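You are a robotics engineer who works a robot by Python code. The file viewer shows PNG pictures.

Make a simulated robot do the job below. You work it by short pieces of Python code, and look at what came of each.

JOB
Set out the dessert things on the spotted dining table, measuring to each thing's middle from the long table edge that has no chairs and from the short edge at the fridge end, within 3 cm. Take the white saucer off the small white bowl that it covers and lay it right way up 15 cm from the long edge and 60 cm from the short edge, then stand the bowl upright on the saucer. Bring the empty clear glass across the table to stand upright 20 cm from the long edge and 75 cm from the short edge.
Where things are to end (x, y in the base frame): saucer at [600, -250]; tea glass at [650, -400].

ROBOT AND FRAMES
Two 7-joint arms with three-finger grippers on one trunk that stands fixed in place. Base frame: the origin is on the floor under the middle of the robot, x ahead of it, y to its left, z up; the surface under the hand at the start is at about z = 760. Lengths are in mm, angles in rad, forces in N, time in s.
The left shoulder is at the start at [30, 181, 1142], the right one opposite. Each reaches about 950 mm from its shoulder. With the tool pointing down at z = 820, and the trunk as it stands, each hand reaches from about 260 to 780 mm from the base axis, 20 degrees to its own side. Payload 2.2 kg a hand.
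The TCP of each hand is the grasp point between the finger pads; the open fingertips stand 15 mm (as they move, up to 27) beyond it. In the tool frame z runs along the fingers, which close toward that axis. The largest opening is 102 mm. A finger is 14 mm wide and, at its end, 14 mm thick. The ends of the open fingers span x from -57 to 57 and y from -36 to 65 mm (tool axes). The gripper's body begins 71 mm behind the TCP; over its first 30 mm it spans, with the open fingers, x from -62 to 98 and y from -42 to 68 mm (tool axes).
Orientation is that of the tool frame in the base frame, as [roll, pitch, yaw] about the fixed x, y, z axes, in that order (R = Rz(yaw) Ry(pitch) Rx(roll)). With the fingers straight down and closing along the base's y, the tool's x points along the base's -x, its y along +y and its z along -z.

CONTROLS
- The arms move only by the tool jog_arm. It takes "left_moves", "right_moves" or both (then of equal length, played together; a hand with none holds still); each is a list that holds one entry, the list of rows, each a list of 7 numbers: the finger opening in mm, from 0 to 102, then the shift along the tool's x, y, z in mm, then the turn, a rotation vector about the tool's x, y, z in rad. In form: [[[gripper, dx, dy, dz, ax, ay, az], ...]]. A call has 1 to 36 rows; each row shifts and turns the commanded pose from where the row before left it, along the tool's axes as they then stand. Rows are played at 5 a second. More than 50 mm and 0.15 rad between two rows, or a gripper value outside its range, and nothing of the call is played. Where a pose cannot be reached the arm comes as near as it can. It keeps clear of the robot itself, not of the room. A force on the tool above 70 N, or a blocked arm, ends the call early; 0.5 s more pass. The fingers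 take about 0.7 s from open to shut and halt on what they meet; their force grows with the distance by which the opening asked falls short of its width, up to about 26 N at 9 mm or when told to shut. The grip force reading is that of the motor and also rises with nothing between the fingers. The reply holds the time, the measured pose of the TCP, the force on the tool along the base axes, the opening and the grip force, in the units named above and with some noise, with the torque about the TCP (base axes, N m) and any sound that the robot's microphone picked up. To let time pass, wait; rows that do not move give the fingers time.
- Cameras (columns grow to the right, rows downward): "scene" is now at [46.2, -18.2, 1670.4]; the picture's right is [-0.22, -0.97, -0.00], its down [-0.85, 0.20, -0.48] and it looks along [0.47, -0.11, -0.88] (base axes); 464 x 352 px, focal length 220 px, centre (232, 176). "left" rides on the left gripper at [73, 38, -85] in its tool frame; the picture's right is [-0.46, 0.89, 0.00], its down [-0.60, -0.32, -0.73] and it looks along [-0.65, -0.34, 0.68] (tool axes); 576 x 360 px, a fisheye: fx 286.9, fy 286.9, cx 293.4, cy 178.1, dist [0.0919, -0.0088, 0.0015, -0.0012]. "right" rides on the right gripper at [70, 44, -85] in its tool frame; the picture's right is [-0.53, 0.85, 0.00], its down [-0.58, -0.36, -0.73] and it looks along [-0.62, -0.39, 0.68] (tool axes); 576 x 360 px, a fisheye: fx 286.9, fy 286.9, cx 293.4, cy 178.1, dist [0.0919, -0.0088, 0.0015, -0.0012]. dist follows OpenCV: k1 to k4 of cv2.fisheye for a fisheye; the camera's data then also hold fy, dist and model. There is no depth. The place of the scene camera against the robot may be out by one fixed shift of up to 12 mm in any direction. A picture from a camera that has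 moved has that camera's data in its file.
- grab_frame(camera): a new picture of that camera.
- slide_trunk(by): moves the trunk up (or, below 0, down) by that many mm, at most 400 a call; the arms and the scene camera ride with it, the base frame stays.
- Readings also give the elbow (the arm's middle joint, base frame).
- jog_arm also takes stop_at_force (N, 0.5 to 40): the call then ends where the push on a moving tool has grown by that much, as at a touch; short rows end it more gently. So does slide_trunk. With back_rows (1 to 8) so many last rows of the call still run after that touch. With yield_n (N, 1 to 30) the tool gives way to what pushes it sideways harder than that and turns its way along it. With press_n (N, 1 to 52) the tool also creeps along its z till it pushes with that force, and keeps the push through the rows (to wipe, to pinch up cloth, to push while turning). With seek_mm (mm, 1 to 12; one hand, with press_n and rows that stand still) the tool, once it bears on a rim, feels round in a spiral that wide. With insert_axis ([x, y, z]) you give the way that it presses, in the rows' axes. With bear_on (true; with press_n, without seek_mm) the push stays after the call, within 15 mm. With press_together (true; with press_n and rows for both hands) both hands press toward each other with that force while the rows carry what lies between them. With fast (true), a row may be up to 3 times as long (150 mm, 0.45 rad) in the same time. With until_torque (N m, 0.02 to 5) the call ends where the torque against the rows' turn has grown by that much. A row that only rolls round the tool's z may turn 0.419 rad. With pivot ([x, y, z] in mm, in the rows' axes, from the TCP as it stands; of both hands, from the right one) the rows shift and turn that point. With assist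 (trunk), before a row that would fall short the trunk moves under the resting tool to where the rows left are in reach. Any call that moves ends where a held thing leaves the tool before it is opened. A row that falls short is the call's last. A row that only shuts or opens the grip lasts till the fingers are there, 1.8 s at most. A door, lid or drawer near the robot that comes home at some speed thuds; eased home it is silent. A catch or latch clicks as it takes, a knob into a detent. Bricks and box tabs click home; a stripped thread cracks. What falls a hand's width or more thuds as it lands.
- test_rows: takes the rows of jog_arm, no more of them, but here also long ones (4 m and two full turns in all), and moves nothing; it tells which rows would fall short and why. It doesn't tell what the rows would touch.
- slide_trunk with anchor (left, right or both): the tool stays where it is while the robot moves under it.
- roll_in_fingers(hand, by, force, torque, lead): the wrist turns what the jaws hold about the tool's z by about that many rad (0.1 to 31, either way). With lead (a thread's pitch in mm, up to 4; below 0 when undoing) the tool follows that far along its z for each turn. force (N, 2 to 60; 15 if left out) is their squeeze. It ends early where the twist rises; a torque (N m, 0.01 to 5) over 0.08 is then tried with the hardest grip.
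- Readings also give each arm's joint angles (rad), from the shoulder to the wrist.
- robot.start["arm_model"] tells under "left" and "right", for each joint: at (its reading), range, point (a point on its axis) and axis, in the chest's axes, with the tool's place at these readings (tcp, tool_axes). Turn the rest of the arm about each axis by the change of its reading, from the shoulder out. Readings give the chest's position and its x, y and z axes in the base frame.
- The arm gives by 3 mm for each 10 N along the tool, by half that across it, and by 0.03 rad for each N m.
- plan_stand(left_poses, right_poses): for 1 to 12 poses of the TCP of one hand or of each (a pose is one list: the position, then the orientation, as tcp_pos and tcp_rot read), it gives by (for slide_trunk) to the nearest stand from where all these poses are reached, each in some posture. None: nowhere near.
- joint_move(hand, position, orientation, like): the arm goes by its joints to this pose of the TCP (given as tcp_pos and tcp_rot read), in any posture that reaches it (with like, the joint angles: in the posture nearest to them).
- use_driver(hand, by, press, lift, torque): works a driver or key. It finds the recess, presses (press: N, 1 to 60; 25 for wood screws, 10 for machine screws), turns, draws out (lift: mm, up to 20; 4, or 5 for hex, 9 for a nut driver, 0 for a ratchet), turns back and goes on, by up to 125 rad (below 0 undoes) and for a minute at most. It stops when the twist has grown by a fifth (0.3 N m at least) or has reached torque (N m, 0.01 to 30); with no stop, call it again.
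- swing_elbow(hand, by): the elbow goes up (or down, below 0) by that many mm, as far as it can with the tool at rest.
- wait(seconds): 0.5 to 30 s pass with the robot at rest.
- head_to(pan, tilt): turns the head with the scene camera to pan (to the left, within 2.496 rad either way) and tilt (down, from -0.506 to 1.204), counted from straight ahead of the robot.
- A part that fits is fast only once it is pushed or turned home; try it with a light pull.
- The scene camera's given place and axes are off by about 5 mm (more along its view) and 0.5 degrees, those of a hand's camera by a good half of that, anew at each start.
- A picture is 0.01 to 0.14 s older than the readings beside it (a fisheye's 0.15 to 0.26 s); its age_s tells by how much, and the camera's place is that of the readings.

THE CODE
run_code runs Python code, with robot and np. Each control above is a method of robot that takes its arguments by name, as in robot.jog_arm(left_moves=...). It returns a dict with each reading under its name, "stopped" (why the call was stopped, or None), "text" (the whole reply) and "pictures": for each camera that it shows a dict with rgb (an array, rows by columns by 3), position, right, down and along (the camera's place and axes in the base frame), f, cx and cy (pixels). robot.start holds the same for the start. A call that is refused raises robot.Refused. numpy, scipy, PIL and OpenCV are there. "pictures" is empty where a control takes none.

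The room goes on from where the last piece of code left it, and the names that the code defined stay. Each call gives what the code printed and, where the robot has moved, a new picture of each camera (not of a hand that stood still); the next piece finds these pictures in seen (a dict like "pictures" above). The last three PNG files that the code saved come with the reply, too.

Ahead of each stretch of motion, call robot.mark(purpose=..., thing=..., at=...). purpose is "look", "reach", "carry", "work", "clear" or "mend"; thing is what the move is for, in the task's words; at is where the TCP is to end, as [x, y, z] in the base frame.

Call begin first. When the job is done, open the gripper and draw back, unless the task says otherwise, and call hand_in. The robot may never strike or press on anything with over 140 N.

Request:
begin()

```text
The code runs in /workdir/runs/start0.
t: 0.0
left_tcp_pos: [494.5, 32.7, 1026.2]
left_tcp_rot: [3.139, 0.0, -3.14]
left_wrist_force: [-0.5, 0.0, 0.2]
left_wrist_torque: [-0.04, 0.01, -0.03]
left_opening: 100.0
left_grasp_force: 0.1
left_joint angles: [-0.368, 0.476, 0.206, 1.724, -0.421, 0.908, 0.658]
left_elbow: [248.4, 202.6, 1441.9]
right_tcp_pos: [508.5, -409.0, 1082.4]
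right_tcp_rot: [3.14, -0.001, -3.141]
right_wrist_force: [0.6, 0.8, -0.5]
right_wrist_torque: [0.02, 0.03, 0.01]
right_opening: 99.5
right_grasp_force: 0.0
right_joint angles: [0.312, 0.262, 0.194, 1.496, -0.374, 1.107, -0.157]
right_elbow: [185.7, -343.8, 1436.8]
trunk travel left (down, up): [-226.0, 314.0]
chest position: [3.5, -1.2, 1140.9]
chest axes: [[1.0, -0.0002, -0.003], [0.0002, 1.0, 0.0011], [0.003, -0.0011, 1.0]]
head pan, tilt: [-0.225, 1.065]
at 0 s; pictures: scene, right, left
```

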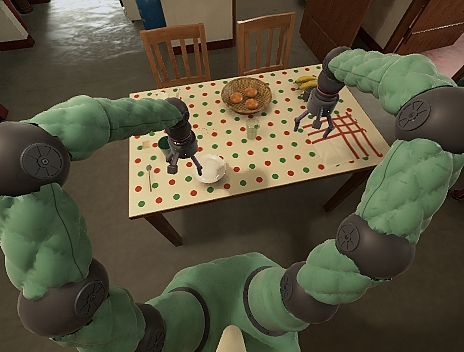

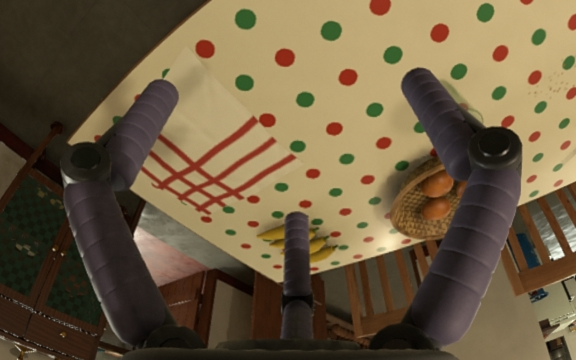

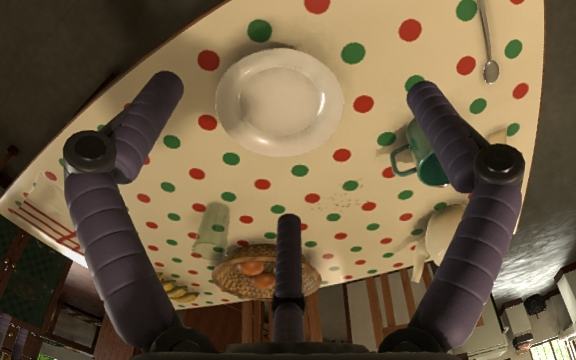

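```python
import numpy as np, cv2
from PIL import Image
s=robot.start
print(s.keys())
for k,p in s['pictures'].items():
    print(k,{a:(b if a!='rgb' else b.shape) for a,b in p.items()})
print(s['arm_model'])
def up(p,name,box=None,k=3):
    im=Image.fromarray(p['rgb'] if isinstance(p,dict) else p)
    if box: im=im.crop(box)
    im=im.resize((int(im.width*k),int(im.height*k)),Image.BICUBIC); im.save(name)
up(s['pictures']['scene'],'a.png',(110,40,410,240),4.5)
up(s['pictures']['left'],'b.png',None,2.5)
up(s['pictures']['right'],'c.png',None,2.5)
```

```text
dict_keys(['stopped', 'text', 't', 'left_tcp_pos', 'left_tcp_rot', 'left_wrist_force', 'left_wrist_torque', 'left_opening', 'left_grasp_force', 'left_joint angles', 'left_elbow', 'right_tcp_pos', 'right_tcp_rot', 'right_wrist_force', 'right_wrist_torque', 'right_opening', 'right_grasp_force', 'right_joint angles', 'right_elbow', 'trunk travel left (down, up)', 'chest position', 'chest axes', 'head pan, tilt', 'pictures', 'arm_model'])
scene {'position': array([  46.2,  -18.2, 1670.4]), 'right': array([-2.228e-01, -9.749e-01, -4.000e-04]), 'down': array([-0.8541,  0.1954, -0.482 ]), 'along': array([ 0.47  , -0.107 , -0.8762]), 'f': 220.1, 'cx': 232.0, 'cy': 176.0, 'age_s': 0.112, 'rgb': (352, 464, 3)}
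right {'position': array([ 438.1, -365.9, 1166.1]), 'right': array([ 5.350e-01,  8.448e-01, -1.000e-04]), 'down': array([ 0.5776, -0.3658,  0.7298]), 'along': array([ 0.6165, -0.3905, -0.6836]), 'f': 286.9, 'cx': 293.4, 'cy': 178.1, 'fy': 286.9, 'dist': array([ 0.0919, -0.0088,  0.0015, -0.0012]), 'model': 'fisheye', 'age_s': 0.21, 'rgb': (360, 576, 3)}
left {'position': array([ 421.3,   71.6, 1110. ]), 'right': array([0.4646, 0.8855, 0.0021]), 'down': array([ 0.6043, -0.3188,  0.7302]), 'along': array([ 0.6472, -0.338 , -0.6833]), 'f': 286.9, 'cx': 293.4, 'cy': 178.1, 'fy': 286.9, 'dist': array([ 0.0919, -0.0088,  0.0015, -0.0012]), 'model': 'fisheye', 'age_s': 0.172, 'rgb': (360, 576, 3)}
{'left': {'at': [-0.36809, 0.47578, 0.20543, 1.72508, -0.42045, 0.9074, 0.65764], 'range': [[-2.25147, 2.25147], [-1.46608, 2.05949], [-0.45379, 1.65806], [0.03491, 2.56563], [-2.86234, 2.86234], [-2.00713, 2.00713], [-3.00197, 3.00197]], 'point': [[27.0, 124.9, -156.1], [26.5, 182.6, 1.2], [106.0, 210.8, 168.3], [243.2, 202.8, 301.1], [338.8, 148.8, 260.9], [486.3, 35.5, 117.2], [486.8, 35.5, 47.2]], 'axis': [[-0.0029, 0.344, 0.939], [0.3608, 0.8761, -0.3198], [0.3608, 0.8761, -0.3198], [0.3608, 0.8761, -0.3198], [-0.6277, 0.4818, 0.6115], [0.611, 0.7917, 0.0035], [-0.0065, 0.0006, 1.0]], 'slides': [False, False, False, False, False, False, False], 'tcp': [487.8, 35.4, -111.3], 'tool_axes': [[-1.0, -0.0003, -0.0065], [-0.0003, 1.0, -0.0006], [0.0065, -0.0006, -1.0]]}, 'right': {'at': [0.31189, 0.26232, 0.19303, 1.4954, -0.37298, 1.10636, -0.1576], 'range': [[-2.25147, 2.25147], [-1.46608, 2.05949], [-0.45379, 1.65806], [0.03491, 2.56563], [-2.86234, 2.86234], [-2.00713, 2.00713], [-3.00197, 3.00197]], 'point': [[27.0, -122.7, -155.8], [26.5, -179.9, 1.6], [72.2, -255.7, 166.6], [182.7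, -341.1, 297.0], [293.9, -372.8, 279.7], [501.9, -405.9, 175.6], [502.3, -406.0, 105.6]], 'axis': [[0.0029, 0.3418, -0.9398], [0.3058, 0.8944, 0.3263], [0.3058, 0.8944, 0.3263], [0.3058, 0.8944, 0.3263], [0.8853, -0.141, -0.4432], [0.1571, 0.9876, -0.0004], [0.0051, -0.0012, -1.0]], 'slides': [False, False, False, False, False, False, False], 'tcp': [503.1, -406.2, -52.9], 'tool_axes': [[-1.0, 0.0002, -0.0051], [0.0002, 1.0, -0.0012], [0.0051, -0.0012, -1.0]]}}
at 0 s; pictures: a.png, b.png, c.png
```

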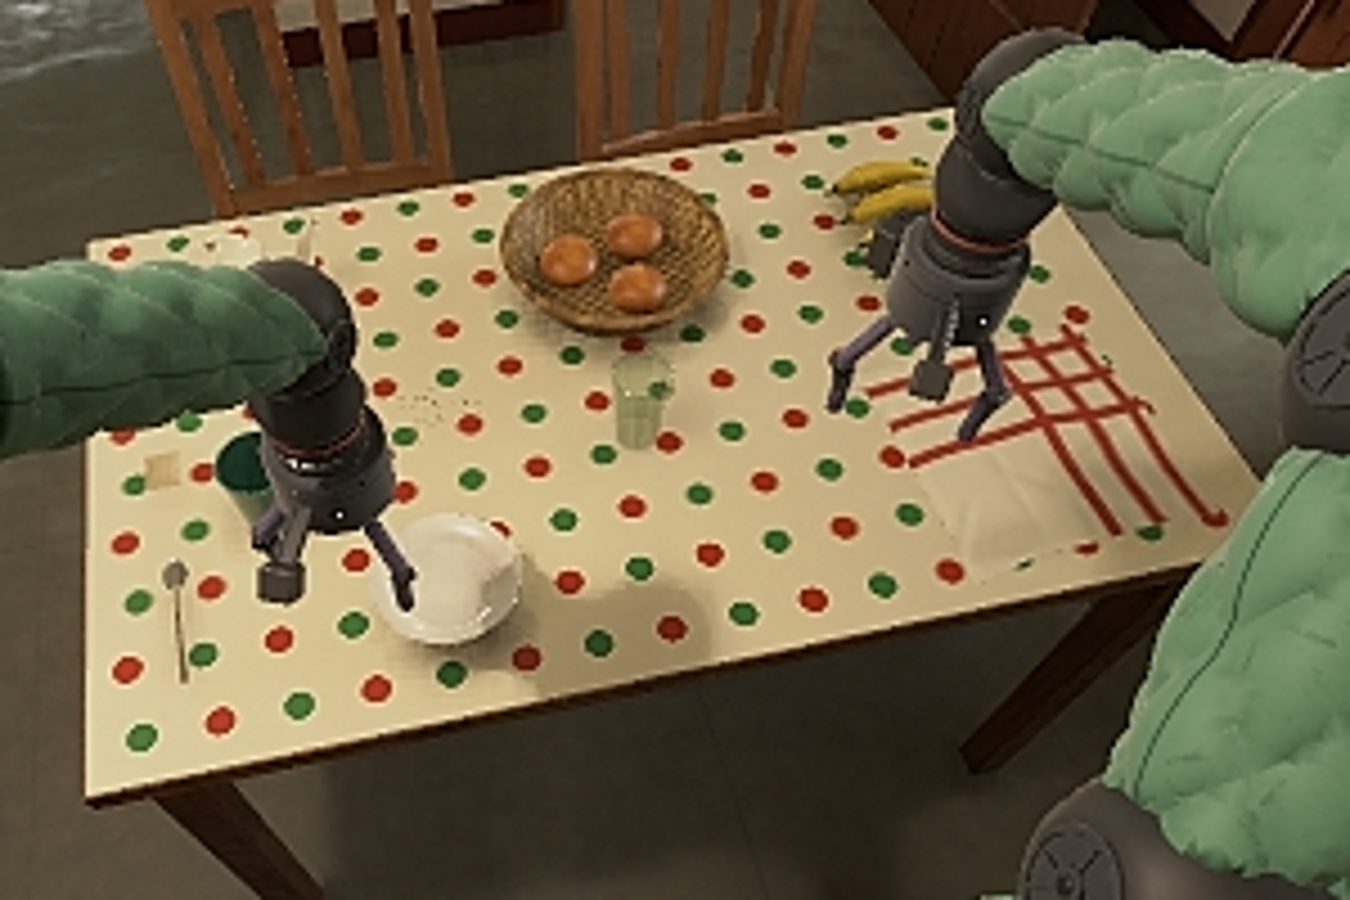

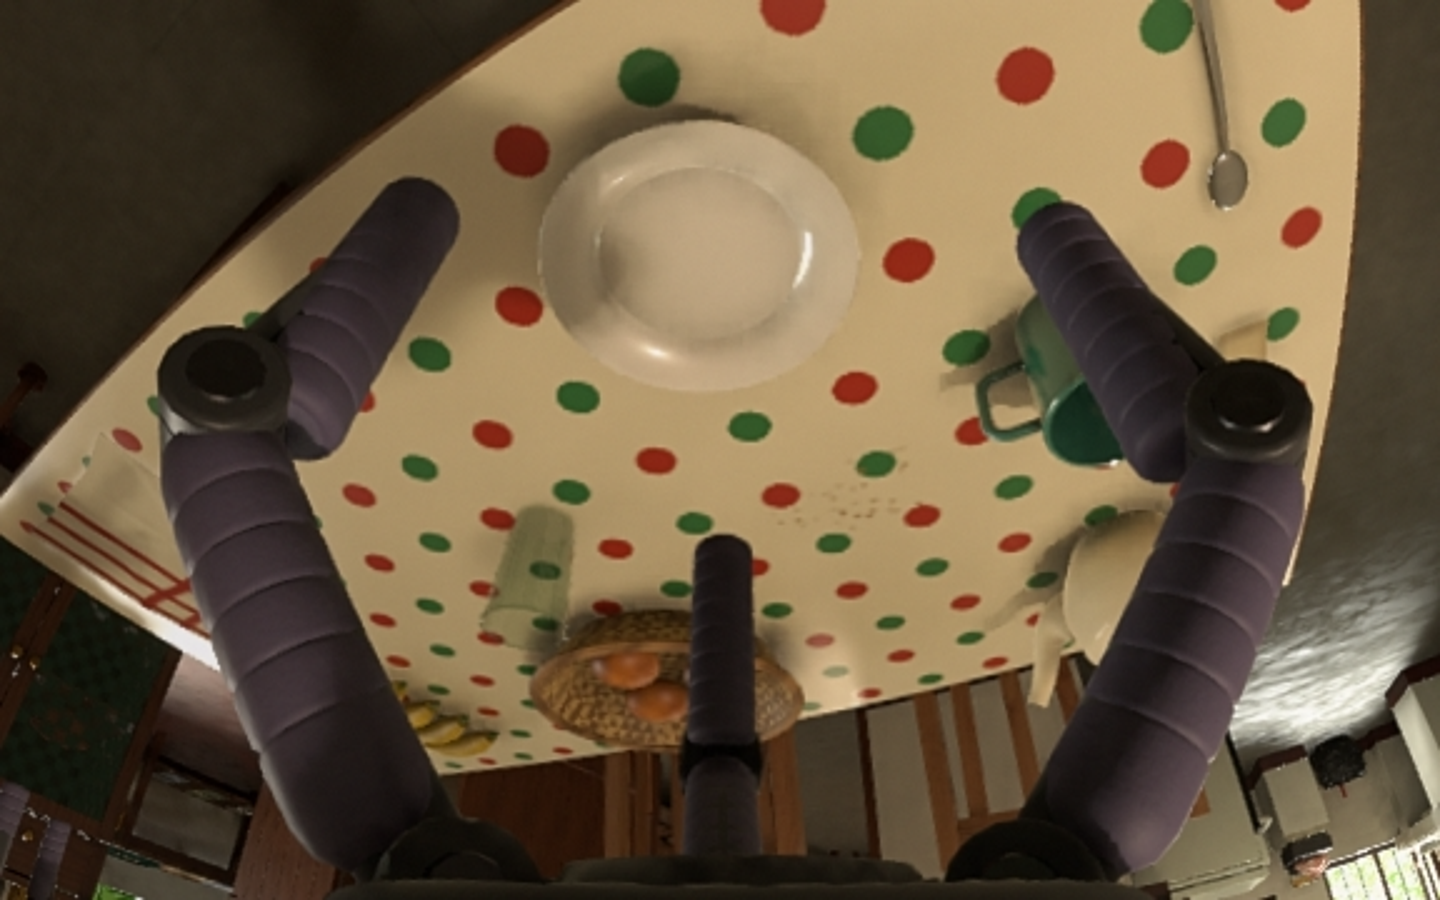

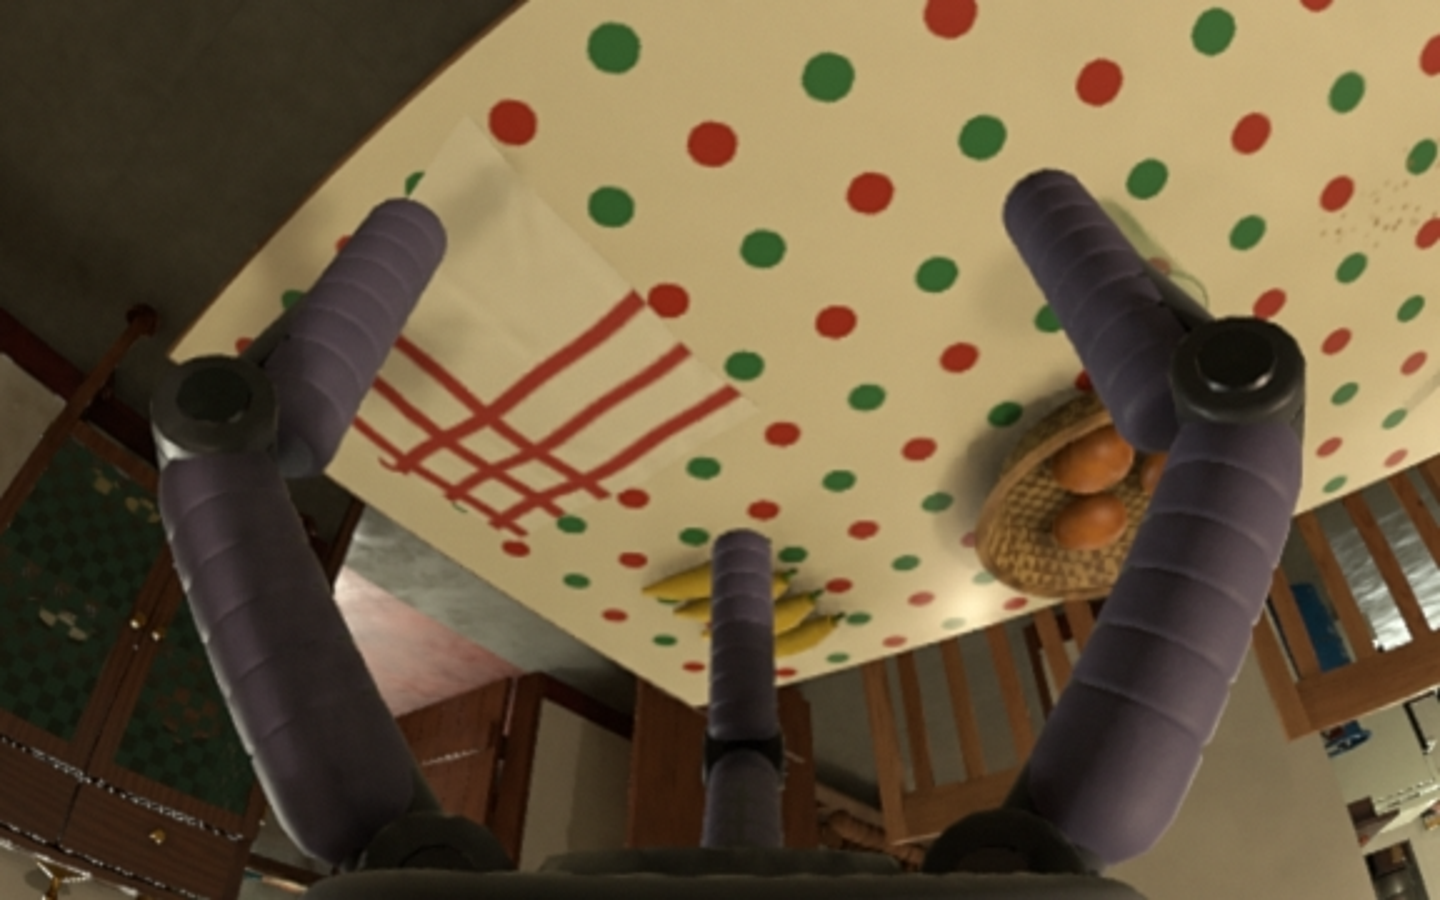

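```python
from scipy.spatial.transform import Rotation as Rot
from scipy.optimize import least_squares
def ray(p,u,v):
    if p.get('model')=='fisheye':
        x=(u-p['cx'])/p['f']; y=(v-p['cy'])/p['fy']; rd=np.hypot(x,y); k=p['dist']; t=rd
        for _ in range(20):
            t=t-(t*(1+k[0]*t**2+k[1]*t**4+k[2]*t**6+k[3]*t**8)-rd)/(1+3*k[0]*t**2+5*k[1]*t**4+7*k[2]*t**6+9*k[3]*t**8)
        d=np.array([np.sin(t)*x/max(rd,1e-9),np.sin(t)*y/max(rd,1e-9),np.cos(t)])
    else:
        d=np.array([(u-p['cx'])/p['f'],(v-p['cy'])/p['f'],1.]); d/=np.linalg.norm(d)
    return d[0]*np.array(p['right'])+d[1]*np.array(p['down'])+d[2]*np.array(p['along'])
def onz(p,u,v,z):
    d=ray(p,u,v); o=np.array(p['position']); return o+d*(z-o[2])/d[2]
def proj(p,X):
    X=np.atleast_2d(X)-np.array(p['position']); x=X@np.array(p['right']); y=X@np.array(p['down']); z=X@np.array(p['along'])
    if p.get('model')=='fisheye':
        r=np.hypot(x,y); t=np.arctan2(r,z); k=p['dist']; td=t*(1+k[0]*t**2+k[1]*t**4+k[2]*t**6+k[3]*t**8)
        return np.c_[p['cx']+p['f']*td*x/r,p['cy']+p['fy']*td*y/r]
    return np.c_[p['cx']+p['f']*x/z,p['cy']+p['f']*y/z]
def tri(obs):
    A=np.zeros((3,3));b=np.zeros(3)
    for p,u,v in obs:
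        d=ray(p,u,v);d/=np.linalg.norm(d);M=np.eye(3)-np.outer(d,d);A+=M;b+=M@np.array(p['position'])
    X=np.linalg.solve(A,b)
    return X,[float(np.linalg.norm(np.cross(X-np.array(p['position']),ray(p,u,v)))) for p,u,v in obs]
def avg(cam,n=8):
    ims=[]
    for i in range(n):
        r=robot.grab_frame(camera=cam); p=r['pictures'][cam]; ims.append(p['rgb'].astype(float))
    p=dict(p); p['rgb']=np.clip(np.mean(ims,0).round(),0,255).astype(np.uint8); return p
S0=avg('scene');L0=avg('left');R0=avg('right')
print(S0['position'],L0['position'],R0['position'])
np.set_printoptions(precision=2,suppress=True)
up(S0,'a.png',(180,105,280,195),11)
up(L0,'b.png',(200,30,360,170),7)
up(L0,'c.png',(170,185,270,285),9)
for u,v in [(86,798),(88,241),(1200,563),(950,108),(1260,480)]:
    print(onz(S0,110+u/4.5,40+v/4.5,760))
```

```text
[  46.2  -18.2 1670.4] [ 421.3   71.6 1110. ] [ 438.1 -365.9 1166.1]
[435.93 344.84 760.  ]
[1216.    339.92  760.  ]
[ 436.8  -826.98  760.  ]
[1221.06 -885.39  760.  ]
[ 521.31 -951.72  760.  ]
at 0 s; pictures: a.png, b.png, c.png
```

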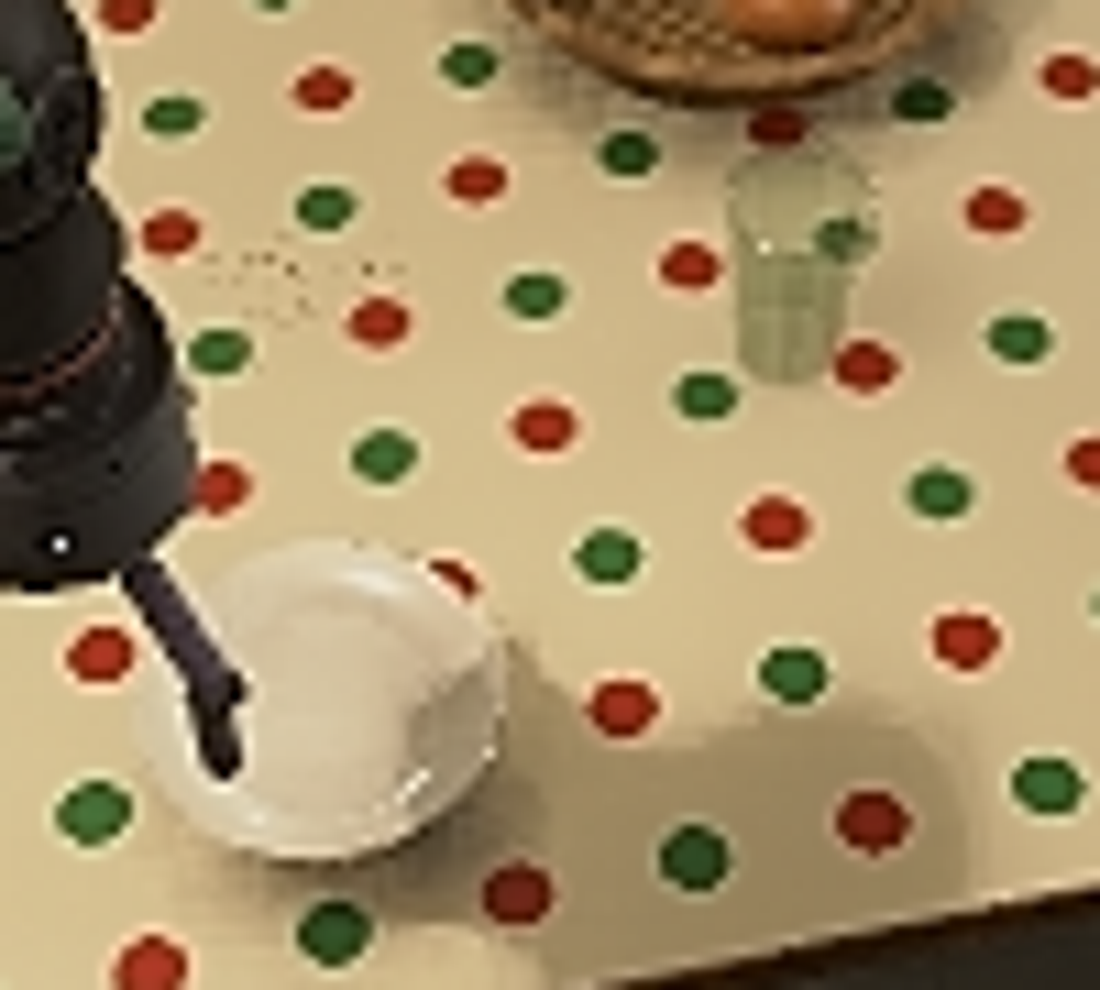

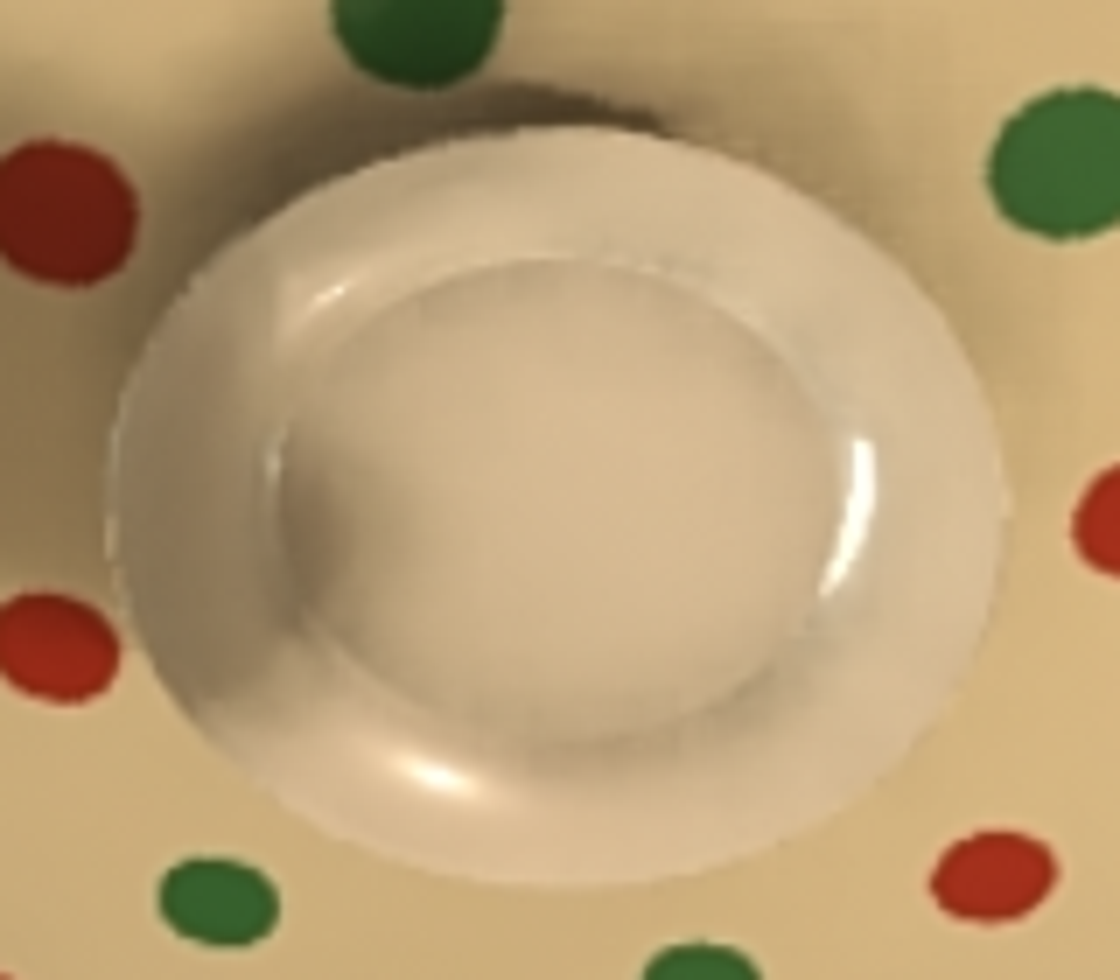

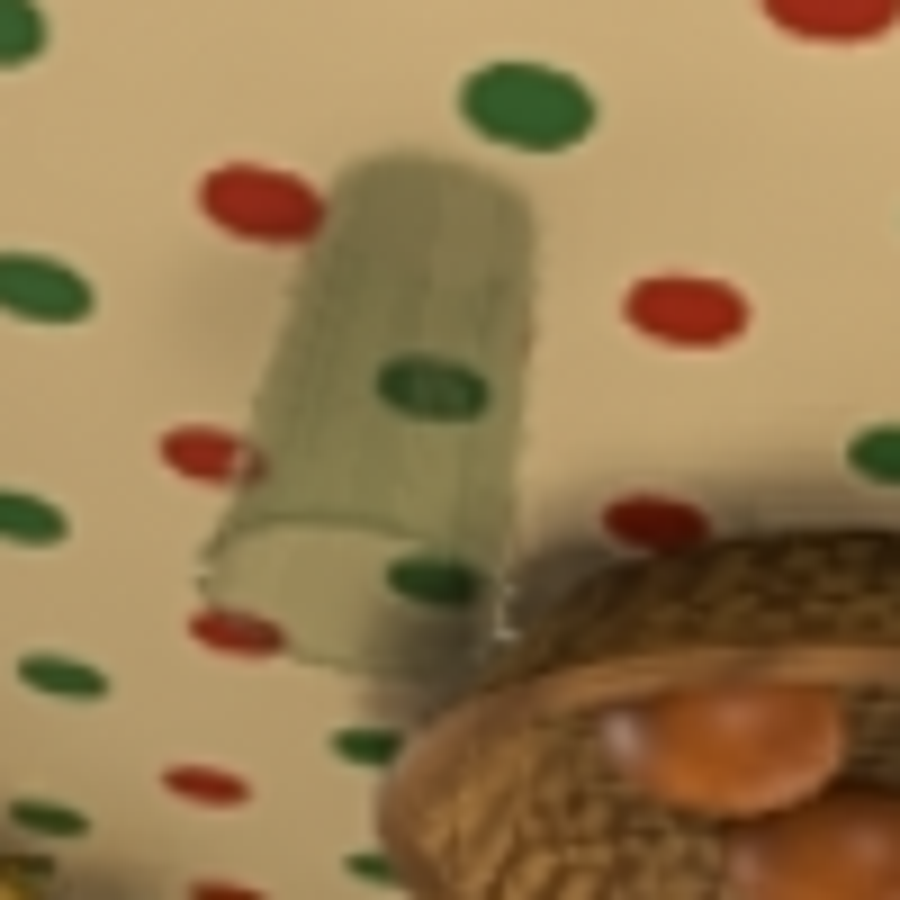

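```python
from scipy import ndimage as ndi
def dots(p,mn=8):
    im=p['rgb'].astype(float); r,g,b=im[...,0],im[...,1],im[...,2]
    out=[]
    for c,m in (('r',(r>1.9*g)&(r>60)&(r>2.2*b)),('g',(g>1.2*r)&(g>40)&(g>1.3*b))):
        lab,n=ndi.label(m)
        for i in range(1,n+1):
            ys,xs=np.nonzero(lab==i)
            if len(xs)<mn or len(xs)>4000: continue
            P=np.array([onz(p,x+.5,y+.5,760) for x,y in zip(xs,ys)]) if len(xs)<800 else np.array([onz(p,x+.5,y+.5,760) for x,y in zip(xs[::5],ys[::5])])
            ev=np.sqrt(np.abs(np.linalg.eigvalsh(np.cov(P[:,:2].T))))*4
            X=P.mean(0)
            if 22<ev[0] and ev[1]<38 and ev[1]/ev[0]<1.25 and 440<X[0]<1230 and -950<X[1]<350: out.append((c,xs.mean()+.5,ys.mean()+.5,X,ev))
    return out
DS,DL,DR=dots(S0),dots(L0),dots(R0)
for D,n in ((DL,'L'),(DR,'R')):
  for d in D:
    m=[e for e in DS if e[0]==d[0] and np.linalg.norm(e[3]-d[3])<40]
    if m:
        print(n,d[0],d[3][:2],m[0][3][:2]-d[3][:2],tri([(L0 if n=='L' else R0,d[1],d[2]),(S0,m[0][1],m[0][2])])[0])
for d in DL:
    m=[e for e in DR if e[0]==d[0] and np.linalg.norm(e[3]-d[3])<40]
    if m: print('LR',d[3][:2],m[0][3][:2]-d[3][:2],tri([(L0,d[1],d[2]),(R0,m[0][1],m[0][2])]))
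```

```text
L r [583.32 150.77] [-18.53  -0.71] [646.35 179.14 620.  ]
L r [503.85 -95.21] [-17.89   0.53] [ 502.51 -100.02  739.76]
L r [662.64 216.07] [-19.33  -1.14] [647.37 212.43 768.17]
L r [742.29 305.82] [-22.12  -3.33] [713.08 292.62 781.49]
L r [662.38  59.55] [-19.8   -0.66] [634.25  58.81 786.96]
L r [ 582.97 -159.03] [-18.28  -0.46] [ 580.59 -163.45  747.24]
L r [ 662.16 -250.49] [-18.39   1.03] [ 656.19 -251.46  755.06]
L r [ 741.36 -159.48] [-20.83   0.14] [ 728.98 -157.49  761.86]
L r [ 661.85 -405.23] [-17.64   2.27] [ 656.16 -406.47  755.21]
L r [820.76 -95.71] [-20.54   0.25] [795.95 -90.89 774.18]
L r [899.58  -4.72] [-22.88  -0.26] [851.69  -1.41 791.58]
L r [ 741.4  -316.27] [-18.18   2.06] [ 733.1  -314.67  758.6 ]
L r [ 820.78 -250.88] [-20.99   1.48] [ 806.54 -246.89  763.11]
L r [ 741.06 -471.53] [-18.46   2.95] [ 734.16 -471.21  756.75]
L r [979.58 -96.15] [-25.74   0.21] [939.   -89.65 780.73]
L r [ 899.73 -316.76] [-20.78   1.79] [ 885.01 -312.17  763.01]
L r [1137.42  -95.7 ] [-28.59   0.17] [1089.05  -89.4   780.65]
L r [1216.9    -4.78] [-32.98  -0.07] [1151.78   -1.91  787.3 ]
L g [583.56 229.12] [-19.37  -1.88] [595.26 242.58 718.92]
L g [504.05 -17.  ] [-18.18  -0.15] [507.51 -21.11 725.74]
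L g [662.88 292.94] [-20.56  -2.01] [653.93 292.3  757.85]
L g [583.13  73.21] [-17.66  -1.26] [620.64  77.3  670.33]
L g [741.8  228.95] [-21.67  -2.62] [686.76 208.37 813.12]
L g [ 582.92 -237.46] [-17.53   0.46] [ 579.17 -241.23  750.63]
L g [ 662.06 -172.23] [-19.83   0.39] [ 655.42 -173.    754.97]
L g [741.56 -82.97] [-21.02   1.06] [720.7  -78.57 772.01]
L g [ 661.9  -328.54] [-19.01   0.92] [ 656.46 -330.92  753.81]
L g [ 820.71 -172.63] [-21.07  -0.08] [ 803.87 -169.1   765.72]
L g [ 741.15 -392.81] [-19.89   1.64] [ 734.01 -393.32  756.13]
L g [979.9  -17.75] [-25.9   -0.36] [928.1  -13.93 789.54]
L g [ 819.76 -484.38] [-19.76   2.9 ] [ 811.36 -482.94  757.82]
R r [ 656.11 -249.84] [-12.34   0.38] [ 652.73 -250.29  755.52]
R r [ 500.24 -559.21] [-14.32  -0.99] [ 505.65 -581.1   719.89]
R r [ 734.69 -158.71] [-14.16  -0.63] [ 728.43 -159.96  758.86]
R r [ 578.25 -469.57] [-12.68  -0.23] [ 583.1  -478.88  735.59]
R r [ 656.55 -403.97] [-12.34   1.  ] [ 655.92 -406.17  750.88]
R r [813.15 -94.43] [-12.93  -1.02] [806.37 -96.17 760.15]
R r [891.99  -3.81] [-15.28  -1.17] [884.26  -5.86 759.68]
R r [ 657.43 -557.99] [-13.64  -0.87] [ 680.13 -584.77  710.63]
R r [ 735.58 -468.41] [-12.97  -0.17] [ 722.67 -465.61  768.68]
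R r [970.54 -93.74] [-16.69  -2.21] [957.03 -97.38 763.95]
R r [ 814.05 -403.17] [-12.76  -0.99] [ 796.01 -400.79  773.07]
R r [ 892.96 -468.02] [-16.05  -0.51] [ 857.34 -458.62  786.82]
R r [ 893.21 -621.2 ] [-14.78  -1.54] [ 815.89 -577.57  828.69]
R r [ 971.21 -556.23] [-14.85  -1.95] [ 919.32 -536.91  798.31]
R r [ 815.78 -865.38] [-14.36  -5.22] [ 831.5  -895.94  733.77]
R r [1050.58 -620.79] [-17.8  -0.2] [ 989.82 -595.13  799.95]
R g [ 655.83 -171.96] [-13.6    0.12] [ 651.78 -172.2   755.62]
R g [ 499.88 -482.84] [-13.55  -0.4 ] [ 502.21 -494.55  730.97]
R g [ 578.13 -391.79] [-13.48   0.26] [ 578.55 -395.54  744.61]
R g [734.44 -82.16] [-13.91   0.25] [729.88 -82.3  756.74]
R g [ 656.47 -327.81] [-13.58   0.18] [ 652.78 -328.92  755.02]
R g [ 578.6  -545.81] [-13.01  -1.8 ] [ 591.32 -568.24  717.81]
R g [ 813.42 -171.  ] [-13.78  -1.72] [ 803.88 -173.37  762.8 ]
R g [ 657.1  -481.97] [-11.91  -1.18] [ 656.72 -486.4   750.8 ]
R g [ 735.41 -390.84] [-14.14  -0.33] [ 724.79 -390.46  764.79]
R g [ 814.09 -480.96] [-14.08  -0.52] [ 784.86 -471.62  785.1 ]
R g [ 892.78 -543.85] [-14.05  -0.79] [ 844.49 -523.84  800.37]
LR [ 662.16 -250.49] [-6.05  0.65] (array([ 658.83, -249.3 ,  760.27]), [2.579488939449083, 2.5793371560114675])
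LR [ 741.36 -159.48] [-6.68  0.76] (array([ 737.07, -158.1 ,  760.92]), [2.5296517109180066, 2.5295387069877253])
LR [ 661.85 -405.23] [-5.3   1.27] (array([ 659.  , -403.81,  760.13]), [2.275168040768405, 2.274993597441725])
LR [820.76 -95.71] [-7.61  1.28] (array([814.71, -94.22, 761.93]), [2.5203201267609647, 2.5202347736796815])
LR [899.58  -4.72] [-7.6   0.91] (array([892.56,  -4.11, 762.38]), [2.2140426427302304, 2.213994233577529])
LR [ 741.06 -471.53] [-5.49  3.11] (array([ 737.26, -468.18,  761.1 ]), [2.067982254838377, 2.0678294929125522])
LR [979.58 -96.15] [-9.05  2.41] (array([970.46, -94.12, 762.95]), [2.347480500881255, 2.347412879917198])
LR [ 820.38 -561.48] [-5.73  4.88] (array([ 815.38, -556.02,  761.91]), [1.8799245785846417, 1.8797998582879114])
LR [ 662.06 -172.23] [-6.23  0.27] (array([ 658.55, -171.25,  760.4 ]), [2.6427767060003333, 2.642648906469601])
LR [741.56 -82.97] [-7.11  0.81] (array([736.48, -81.81, 761.61]), [2.6491405454875485, 2.6490484815031086])
LR [820.46 -16.74] [-7.45  1.05] (array([813.98, -15.99, 762.44]), [2.425938092242345, 2.425878513151321])
LR [ 661.9  -328.54] [-5.43  0.73] (array([ 659.06, -327.46,  760.  ]), [2.3357590441358504, 2.335598077985806])
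LR [ 741.5  -238.25] [-6.67  1.56] (array([ 737.13, -236.25,  761.02]), [2.5238184828813455, 2.523680750179707])
LR [ 820.71 -172.63] [-7.29  1.64] (array([ 815.21, -170.63,  761.56]), [2.4403626814045145, 2.4402576203465474])
LR [ 741.15 -392.81] [-5.74  1.97] (array([ 737.69, -390.63,  760.53]), [2.2080349218411883, 2.2078801530153704])
LR [900.05 -82.59] [-8.56  1.45] (array([892.64, -81.05, 762.28]), [2.526516350232065, 2.526440829144512])
LR [ 819.76 -484.38] [-5.67  3.42] (array([ 815.55, -480.73,  761.17]), [1.9151485980077139, 1.9150213854335787])
at 0 s; pictures: none, as the robot has not moved
```

```python
def adj(p,x):
    q=dict(p); R=Rot.from_rotvec(x[3:6]).as_matrix()
    q['position']=np.array(p['position'])+x[:3]
    for k in('right','down','along'): q[k]=R@np.array(p[k])
    return q
lm=[];obs=[]
for ci,D in enumerate((DL,DR,DS)):
    for d in D:
        j=[i for i,l in enumerate(lm) if l[0]==d[0] and np.linalg.norm(l[1]-d[3][:2])<40]
        if j: j=j[0]
        else: lm.append((d[0],d[3][:2].copy())); j=len(lm)-1
        obs.append((ci,j,d[1],d[2]))
cnt=np.bincount([o[1] for o in obs])
cams=(L0,R0,S0)
def res(x):
    cs=[adj(cams[i],x[6*i:6*i+6]) for i in range(3)]
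    P={}
    for ci,j,u,v in obs:
        if cnt[j]>1: P.setdefault(j,[]).append(onz(cs[ci],u,v,760+x[18])[:2])
    r=np.concatenate([(np.array(a)-np.mean(a,0)).ravel() for a in P.values()])/0.7
    sg=np.array([2.]*3+[.003]*3+[2.]*3+[.003]*3+[7.]*3+[.006]*3+[1.])
    return np.r_[r,x/sg]
o=least_squares(res,np.zeros(19),loss='soft_l1'); cal=o.x
np.set_printoptions(precision=4); print(cal[:18].reshape(3,6),cal[18],np.std(o.fun)); np.set_printoptions(precision=2)
Lc,Rc,Sc=[adj(cams[i],cal[6*i:6*i+6]) for i in range(3)]
print('edge L',[onz(Lc,u/2.5,v/2.5,760) for u,v in[(578,2),(300,200),(1360,100),(1335,360)]])
print('edge R',[onz(Rc,u/2.5,v/2.5,760) for u,v in[(526,2),(172,355)]])
print('edge S',[onz(Sc,110+u/4.5,40+v/4.5,760) for u,v in[(86,798),(88,241),(1200,563)]])
rimL=[(200+u/7,30+v/7) for u,v in [(106,520),(120,410),(190,290),(300,195),(420,146),(560,125),(700,143),(850,220),(960,345),(1008,510),(965,670),(850,793),(700,868),(560,888),(400,862),(270,790),(160,670)]]
rimS=[(180+u/11,105+v/11) for u,v in [(135,720),(180,805),(250,848),(320,860),(400,838),(470,785),(505,700),(490,620),(430,565),(340,537),(250,553)]]
def circ(views,x0):
    def r(x):
        return np.concatenate([[np.linalg.norm(onz(p,u,v,x[2])[:2]-x[:2])-x[3] for u,v in pts] for p,pts in views])
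    o=least_squares(r,x0); return o.x,np.std(o.fun)
print(circ([(Lc,rimL),(Sc,rimS)],[560,0,820,70]))
for z in (800,810,820,830):
    P=np.array([onz(Lc,u,v,z)[:2] for u,v in rimL]); o=least_squares(lambda x:np.linalg.norm(P-x[:2],axis=1)-x[2],[560,0,70]); 
    P2=np.array([onz(Sc,u,v,z)[:2] for u,v in rimS]); o2=least_squares(lambda x:np.linalg.norm(P2-x[:2],axis=1)-x[2],[560,0,70]); print(z,o.x,np.std(o.fun),o2.x)
gL=[(170+u/9,185+v/9) for u,v in[(200,575),(230,533),(300,520),(400,535),(480,575),(510,625),(470,668),(380,672),(290,652)]]
gS=[(180+u/11,105+v/11) for u,v in[(725,195),(750,152),(800,138),(850,155),(877,200),(850,245),(800,257),(750,240)]]
print(circ([(Lc,gL),(Sc,gS),(Rc,[(1207/2.5,295/2.5),(1195/2.5,277/2.5)])],[770,-270,860,33]))
gbL=[(170+u/9,185+v/9) for u,v in[(330,195),(360,165),(410,152),(470,163),(515,190),(535,230)]]
gbS=[(180+u/11,105+v/11) for u,v in[(737,345),(750,372),(785,386),(820,372),(835,345)]]
print(circ([(Lc,gbL),(Sc,gbS)],[770,-270,760,25]))
```

```text
[[-2.3168 -0.5367 -0.1637  0.0004  0.0028  0.0007]
 [ 1.4523  1.001   1.5939 -0.0013  0.0015 -0.0047]
 [ 5.1532 -6.141  -1.996   0.006  -0.0089  0.0013]] -0.238141261463912 0.48274956832715954
edge L [array([452.35, -26.53, 760.  ]), array([ 451.87, -225.62,  760.  ]), array([660.69, 346.06, 760.  ]), array([876.45, 344.02, 760.  ])]
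edge R [array([ 451.18, -505.99,  760.  ]), array([ 453.12, -943.27,  760.  ])]
edge S [array([450.33, 346.2 , 760.  ]), array([1242.72,  345.09,  760.  ]), array([ 449.69, -824.19,  760.  ])]
(array([579.84, -31.39, 819.08,  76.54]), np.float64(0.9475474596151556))
800 [589.59 -37.87  81.54] 0.6541719934012213 [592.86 -31.77  78.29]
810 [584.09 -34.35  78.91] 0.6330585233223797 [586.62 -31.68  77.39]
820 [578.58 -30.84  76.28] 0.6119450532435416 [580.39 -31.6   76.49]
830 [573.08 -27.32  73.65] 0.5908315831646912 [574.15 -31.51  75.59]
(array([ 759.95, -282.05,  858.83,   33.38]), np.float64(1.2708510722364992))
(array([ 759.05, -281.69,  759.56,   23.56]), np.float64(0.5446252048685661))
at 0 s; pictures: none, as the robot has not moved
```

```python
inL=[(200+u/7,30+v/7) for u,v in [(277,500),(295,400),(350,325),(440,275),(540,257),(650,272),(750,325),(815,410),(835,500),(810,600),(760,675),(680,725),(570,745),(330,650)]]
for z in (800,805,810,815,820):
    P=np.array([onz(Lc,u,v,z)[:2] for u,v in inL]); o=least_squares(lambda x:np.linalg.norm(P-x[:2],axis=1)-x[2],[560,0,70]); print(z,o.x,np.std(o.fun))
def pose(r,h): return np.array(r[h+'_tcp_pos'],float),Rot.from_euler('xyz',r[h+'_tcp_rot'])
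cur={h:pose(s,h) for h in('left','right')}; grip={'left':100.,'right':100.}
def tool_plane(p,ps,u,v,n,off=0):
    o=ps[1].inv().apply(np.array(p['position'])-ps[0]); d=ps[1].inv().apply(ray(p,u,v)); n=np.array(n,float)
    return o+d*(off-o@n)/(d@n)
for nm,u,v,off in [('tip',1040,172,0),('tip in',1006,205,0),('tip out',1075,180,0),('in mid',1065,330,0),('in base',1120,430,0),('out mid',1140,262,0),('knuckle',1237,358,9),('prox in',1110,620,0),('prox out',1270,620,0)]:
    print(nm,tool_plane(R0,cur['right'],u/2.5,v/2.5,[1,0,0],off))
def side(psi,beta):
    psi,beta=np.radians([psi,beta]); z=np.array([np.cos(beta)*np.cos(psi),np.cos(beta)*np.sin(psi),-np.sin(beta)]); y=np.array([np.sin(beta)*np.cos(psi),np.sin(beta)*np.sin(psi),np.cos(beta)])
    return Rot.from_matrix(np.c_[np.cross(y,z),y,z])
from scipy.interpolate import PchipInterpolator
def path(h,wps,v=30,w=0.11,n=None,start=None,g0=None):
    p0,R0_=start or cur[h]; g0=grip[h] if g0 is None else g0
    P=[p0]+[np.array(a[0],float) for a in wps]; Rs=[R0_]+[a[1] for a in wps]; G=[g0]+[a[2] for a in wps]
    T=np.r_[0,np.cumsum([max(np.linalg.norm(P[i+1]-P[i])/v,(Rs[i].inv()*Rs[i+1]).magnitude()/w,0.3) for i in range(len(wps))])]
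    Y=np.c_[np.array(P),np.array([(R0_.inv()*r).as_rotvec() for r in Rs]),G]
    f=PchipInterpolator(T,Y)
    n=n or int(np.ceil(T[-1]*1.25))+2
    t=(np.arange(n)+.5)/n; sp=np.minimum(1,np.minimum(t,1-t)/0.22); ss=np.cumsum(sp)/sp.sum()*T[-1]
    rows=[];p,R=p0,R0_
    for y in f(ss):
        Rn=R0_*Rot.from_rotvec(y[3:6]); rows.append([float(np.clip(y[6],0,102))]+R.inv().apply(y[:3]-p).tolist()+(R.inv()*Rn).as_rotvec().tolist()); p,R=y[:3],Rn
    return rows,(p,R),G[-1]
for psi in (90,70,50):
    R=side(psi,24); a=np.array([np.cos(np.radians(psi)),np.sin(np.radians(psi)),0]); g=np.array([579,-31,820])-a*86
    e=np.array([600,-250,783])-a*86
    rows,_,_=path('right',[(g-R.apply([0,0,70]),R,40),(g,R,40),(g+[0,0,30],R,0),(e+[0,0,50],R,0),(e,R,0)],n=36)
    print(psi,robot.test_rows(right_moves=[rows])['text'])
D=side(90,90)
rows,_,_=path('right',[([759,-282,920],D,100),([759,-282,845],D,100)])
print(robot.test_rows(right_moves=[rows])['text'])
print(robot.plan_stand(right_poses=[[759,-282,900,*D.as_euler('xyz')],[759,-282,840,*D.as_euler('xyz')]])['text'])
```

```text
800 [583.01 -34.72  51.14] 0.6601713250353282
805 [580.36 -33.01  50.31] 0.6495177754652774
810 [577.72 -31.31  49.49] 0.6388642258954258
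815 [575.07 -29.6   48.66] 0.628210676325337
820 [572.42 -27.89  47.83] 0.6175571267552614
tip [ 0.   60.35 27.23]
tip in [ 0.   52.36 22.37]
tip out [ 0.   64.34 20.6 ]
in mid [  0.    50.94 -10.75]
in base [  0.    51.48 -29.66]
out mid [ 0.   64.73 -4.2 ]
knuckle [  9.    64.73 -33.68]
prox in [  0.    42.9  -51.57]
prox out [  0.    57.32 -57.1 ]
90 every row is in reach
70 every row is in reach
50 every row is in reach
right hand would fall short: row 12, 13, 17 (row 12: the arm is stretched; short by 5.0 mm and 0.0 rad; no clear posture reaches the last pose from here; it does with the tool turned by [0.0, -0.524, 0.0] rad about the base axes; with assist the robot looks for a place from which the rows are in reach)
by: None
at 0 s; pictures: scene
```

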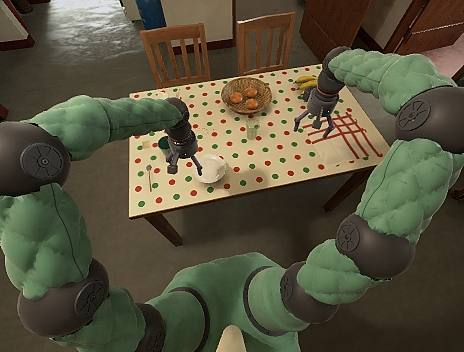

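```python
def brief(r,hs):
    print('t',r['t'],'stopped',r['stopped'])
    for h in hs: print(h,r[h+'_tcp_pos'],r[h+'_tcp_rot'],'F',r[h+'_wrist_force'],'T',r[h+'_wrist_torque'],'open',r[h+'_opening'],'gf',r[h+'_grasp_force'],'cmd',cur[h][0])
    for l in r['text'].splitlines():
        if any(w in l.lower() for w in('sound','short','heard','thud')): print(l)
def go(h,wps,v=30,w=0.11,n=None,**kw):
    global last
    rows,e,g=path(h,wps,v,w,n)
    r=robot.jog_arm(**{h+'_moves':[rows]},**kw)
    cur[h]=pose(r,h) if r['stopped'] else e; grip[h]=g; last=r
    brief(r,[h]); return r
PSI=80; A=np.array([np.cos(np.radians(PSI)),np.sin(np.radians(PSI)),0]); RS=side(PSI,24)
gS_=np.array([579,-31,820])-A*86
pre=gS_-RS.apply([0,0,65])
robot.mark(purpose='reach',thing='white saucer',at=gS_.tolist())
r=go('right',[(pre,RS,45)])
```

```text
t 4.5 stopped None
right [553.6, -173.1, 847.9] [1.991, 0.002, 2.962] F [-0.1, -0.2, 1.5] T [0.01, 0.01, -0.02] open 42.4 gf 0.0 cmd [ 553.75 -174.17  846.44]
at 5 s; pictures: scene, right
```

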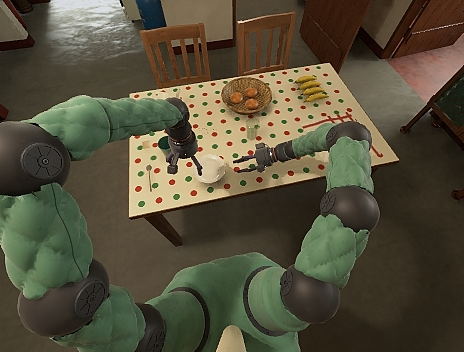

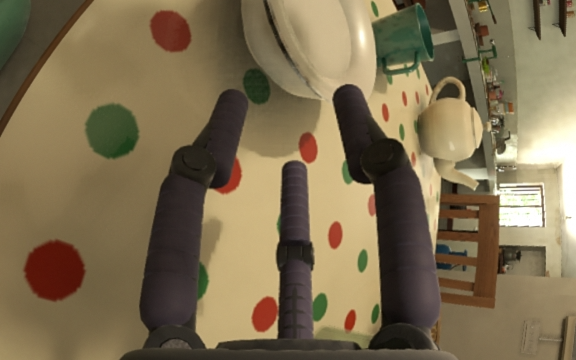

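```python
R1=avg('right');L1=avg('left');S1=avg('scene')
def virt(p,target,name,f=1500,size=(1100,800),upv=(0,0,1),pts=None,gain=1.):
    o=np.array(p['position'],float); z=np.array(target,float)-o; z/=np.linalg.norm(z); x=np.cross(z,upv); x/=np.linalg.norm(x); y=np.cross(z,x)
    q=dict(position=o,right=x,down=y,along=z,f=f,cx=size[0]/2,cy=size[1]/2)
    U,V=np.meshgrid(np.arange(size[0])+.5,np.arange(size[1])+.5)
    d=((U-q['cx'])/f)[...,None]*x+((V-q['cy'])/f)[...,None]*y+z
    m=(proj(p,o+d.reshape(-1,3)*100)-.5).reshape(size[1],size[0],2).astype(np.float32)
    im=cv2.remap(np.ascontiguousarray(p['rgb']),m[...,0].copy(),m[...,1].copy(),cv2.INTER_CUBIC)
    im=np.clip(im*gain,0,255).astype(np.uint8); q['rgb']=im.copy()
    if pts is not None:
        for u,v in proj(q,pts): cv2.circle(im,(int(round(u)),int(round(v))),1,(0,0,255),-1)
    Image.fromarray(im).save(name); return q
# hand-eye corrections, kept in the camera's own axes
def own(p,x):
    M=np.array([p['right'],p['down'],p['along']]); return np.r_[M@x[:3],M@x[3:6]]
def fix(p,y):
    M=np.array([p['right'],p['down'],p['along']]).T; return adj(p,np.r_[M@y[:3],M@y[3:6]])
HE={'left':own(L0,cal[:6]),'right':own(R0,cal[6:12]),'scene':own(S0,cal[12:18])}
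R1c=fix(R1,HE['right']);L1c=fix(L1,HE['left'])
V1=virt(R1c,[590,-70,805],'a.png',f=1300)
up(L1,'b.png',(100,30,380,220),4.5)
LM=[(d[0],onz(Lc,d[1],d[2],760)) for d in DL]+[(d[0],onz(Rc,d[1],d[2],760)) for d in DR]
for d in dots(R1c):
    m=[l[1] for l in LM if l[0]==d[0] and np.linalg.norm(l[1]-d[3])<30]
    if m: print(d[3],d[3]-np.mean(m,0))
```

```text
[500.57 -98.06 760.  ] [ 0.04 -2.8   0.  ]
[ 739.62 -161.12  760.  ] [ 2.49 -2.09  0.  ]
[ 659.84 -252.54  760.  ] [ 1.61 -2.61  0.  ]
[ 819.7  -251.37  760.  ] [ 3.64 -1.7   0.  ]
[ 819.97 -173.59  760.  ] [ 4.04 -1.74  0.  ]
[ 740.08 -239.48  760.  ] [ 2.95 -2.15  0.  ]
[ 899.82 -238.87  760.  ] [ 5.29 -2.1   0.  ]
at 5 s; pictures: a.png, b.png
```

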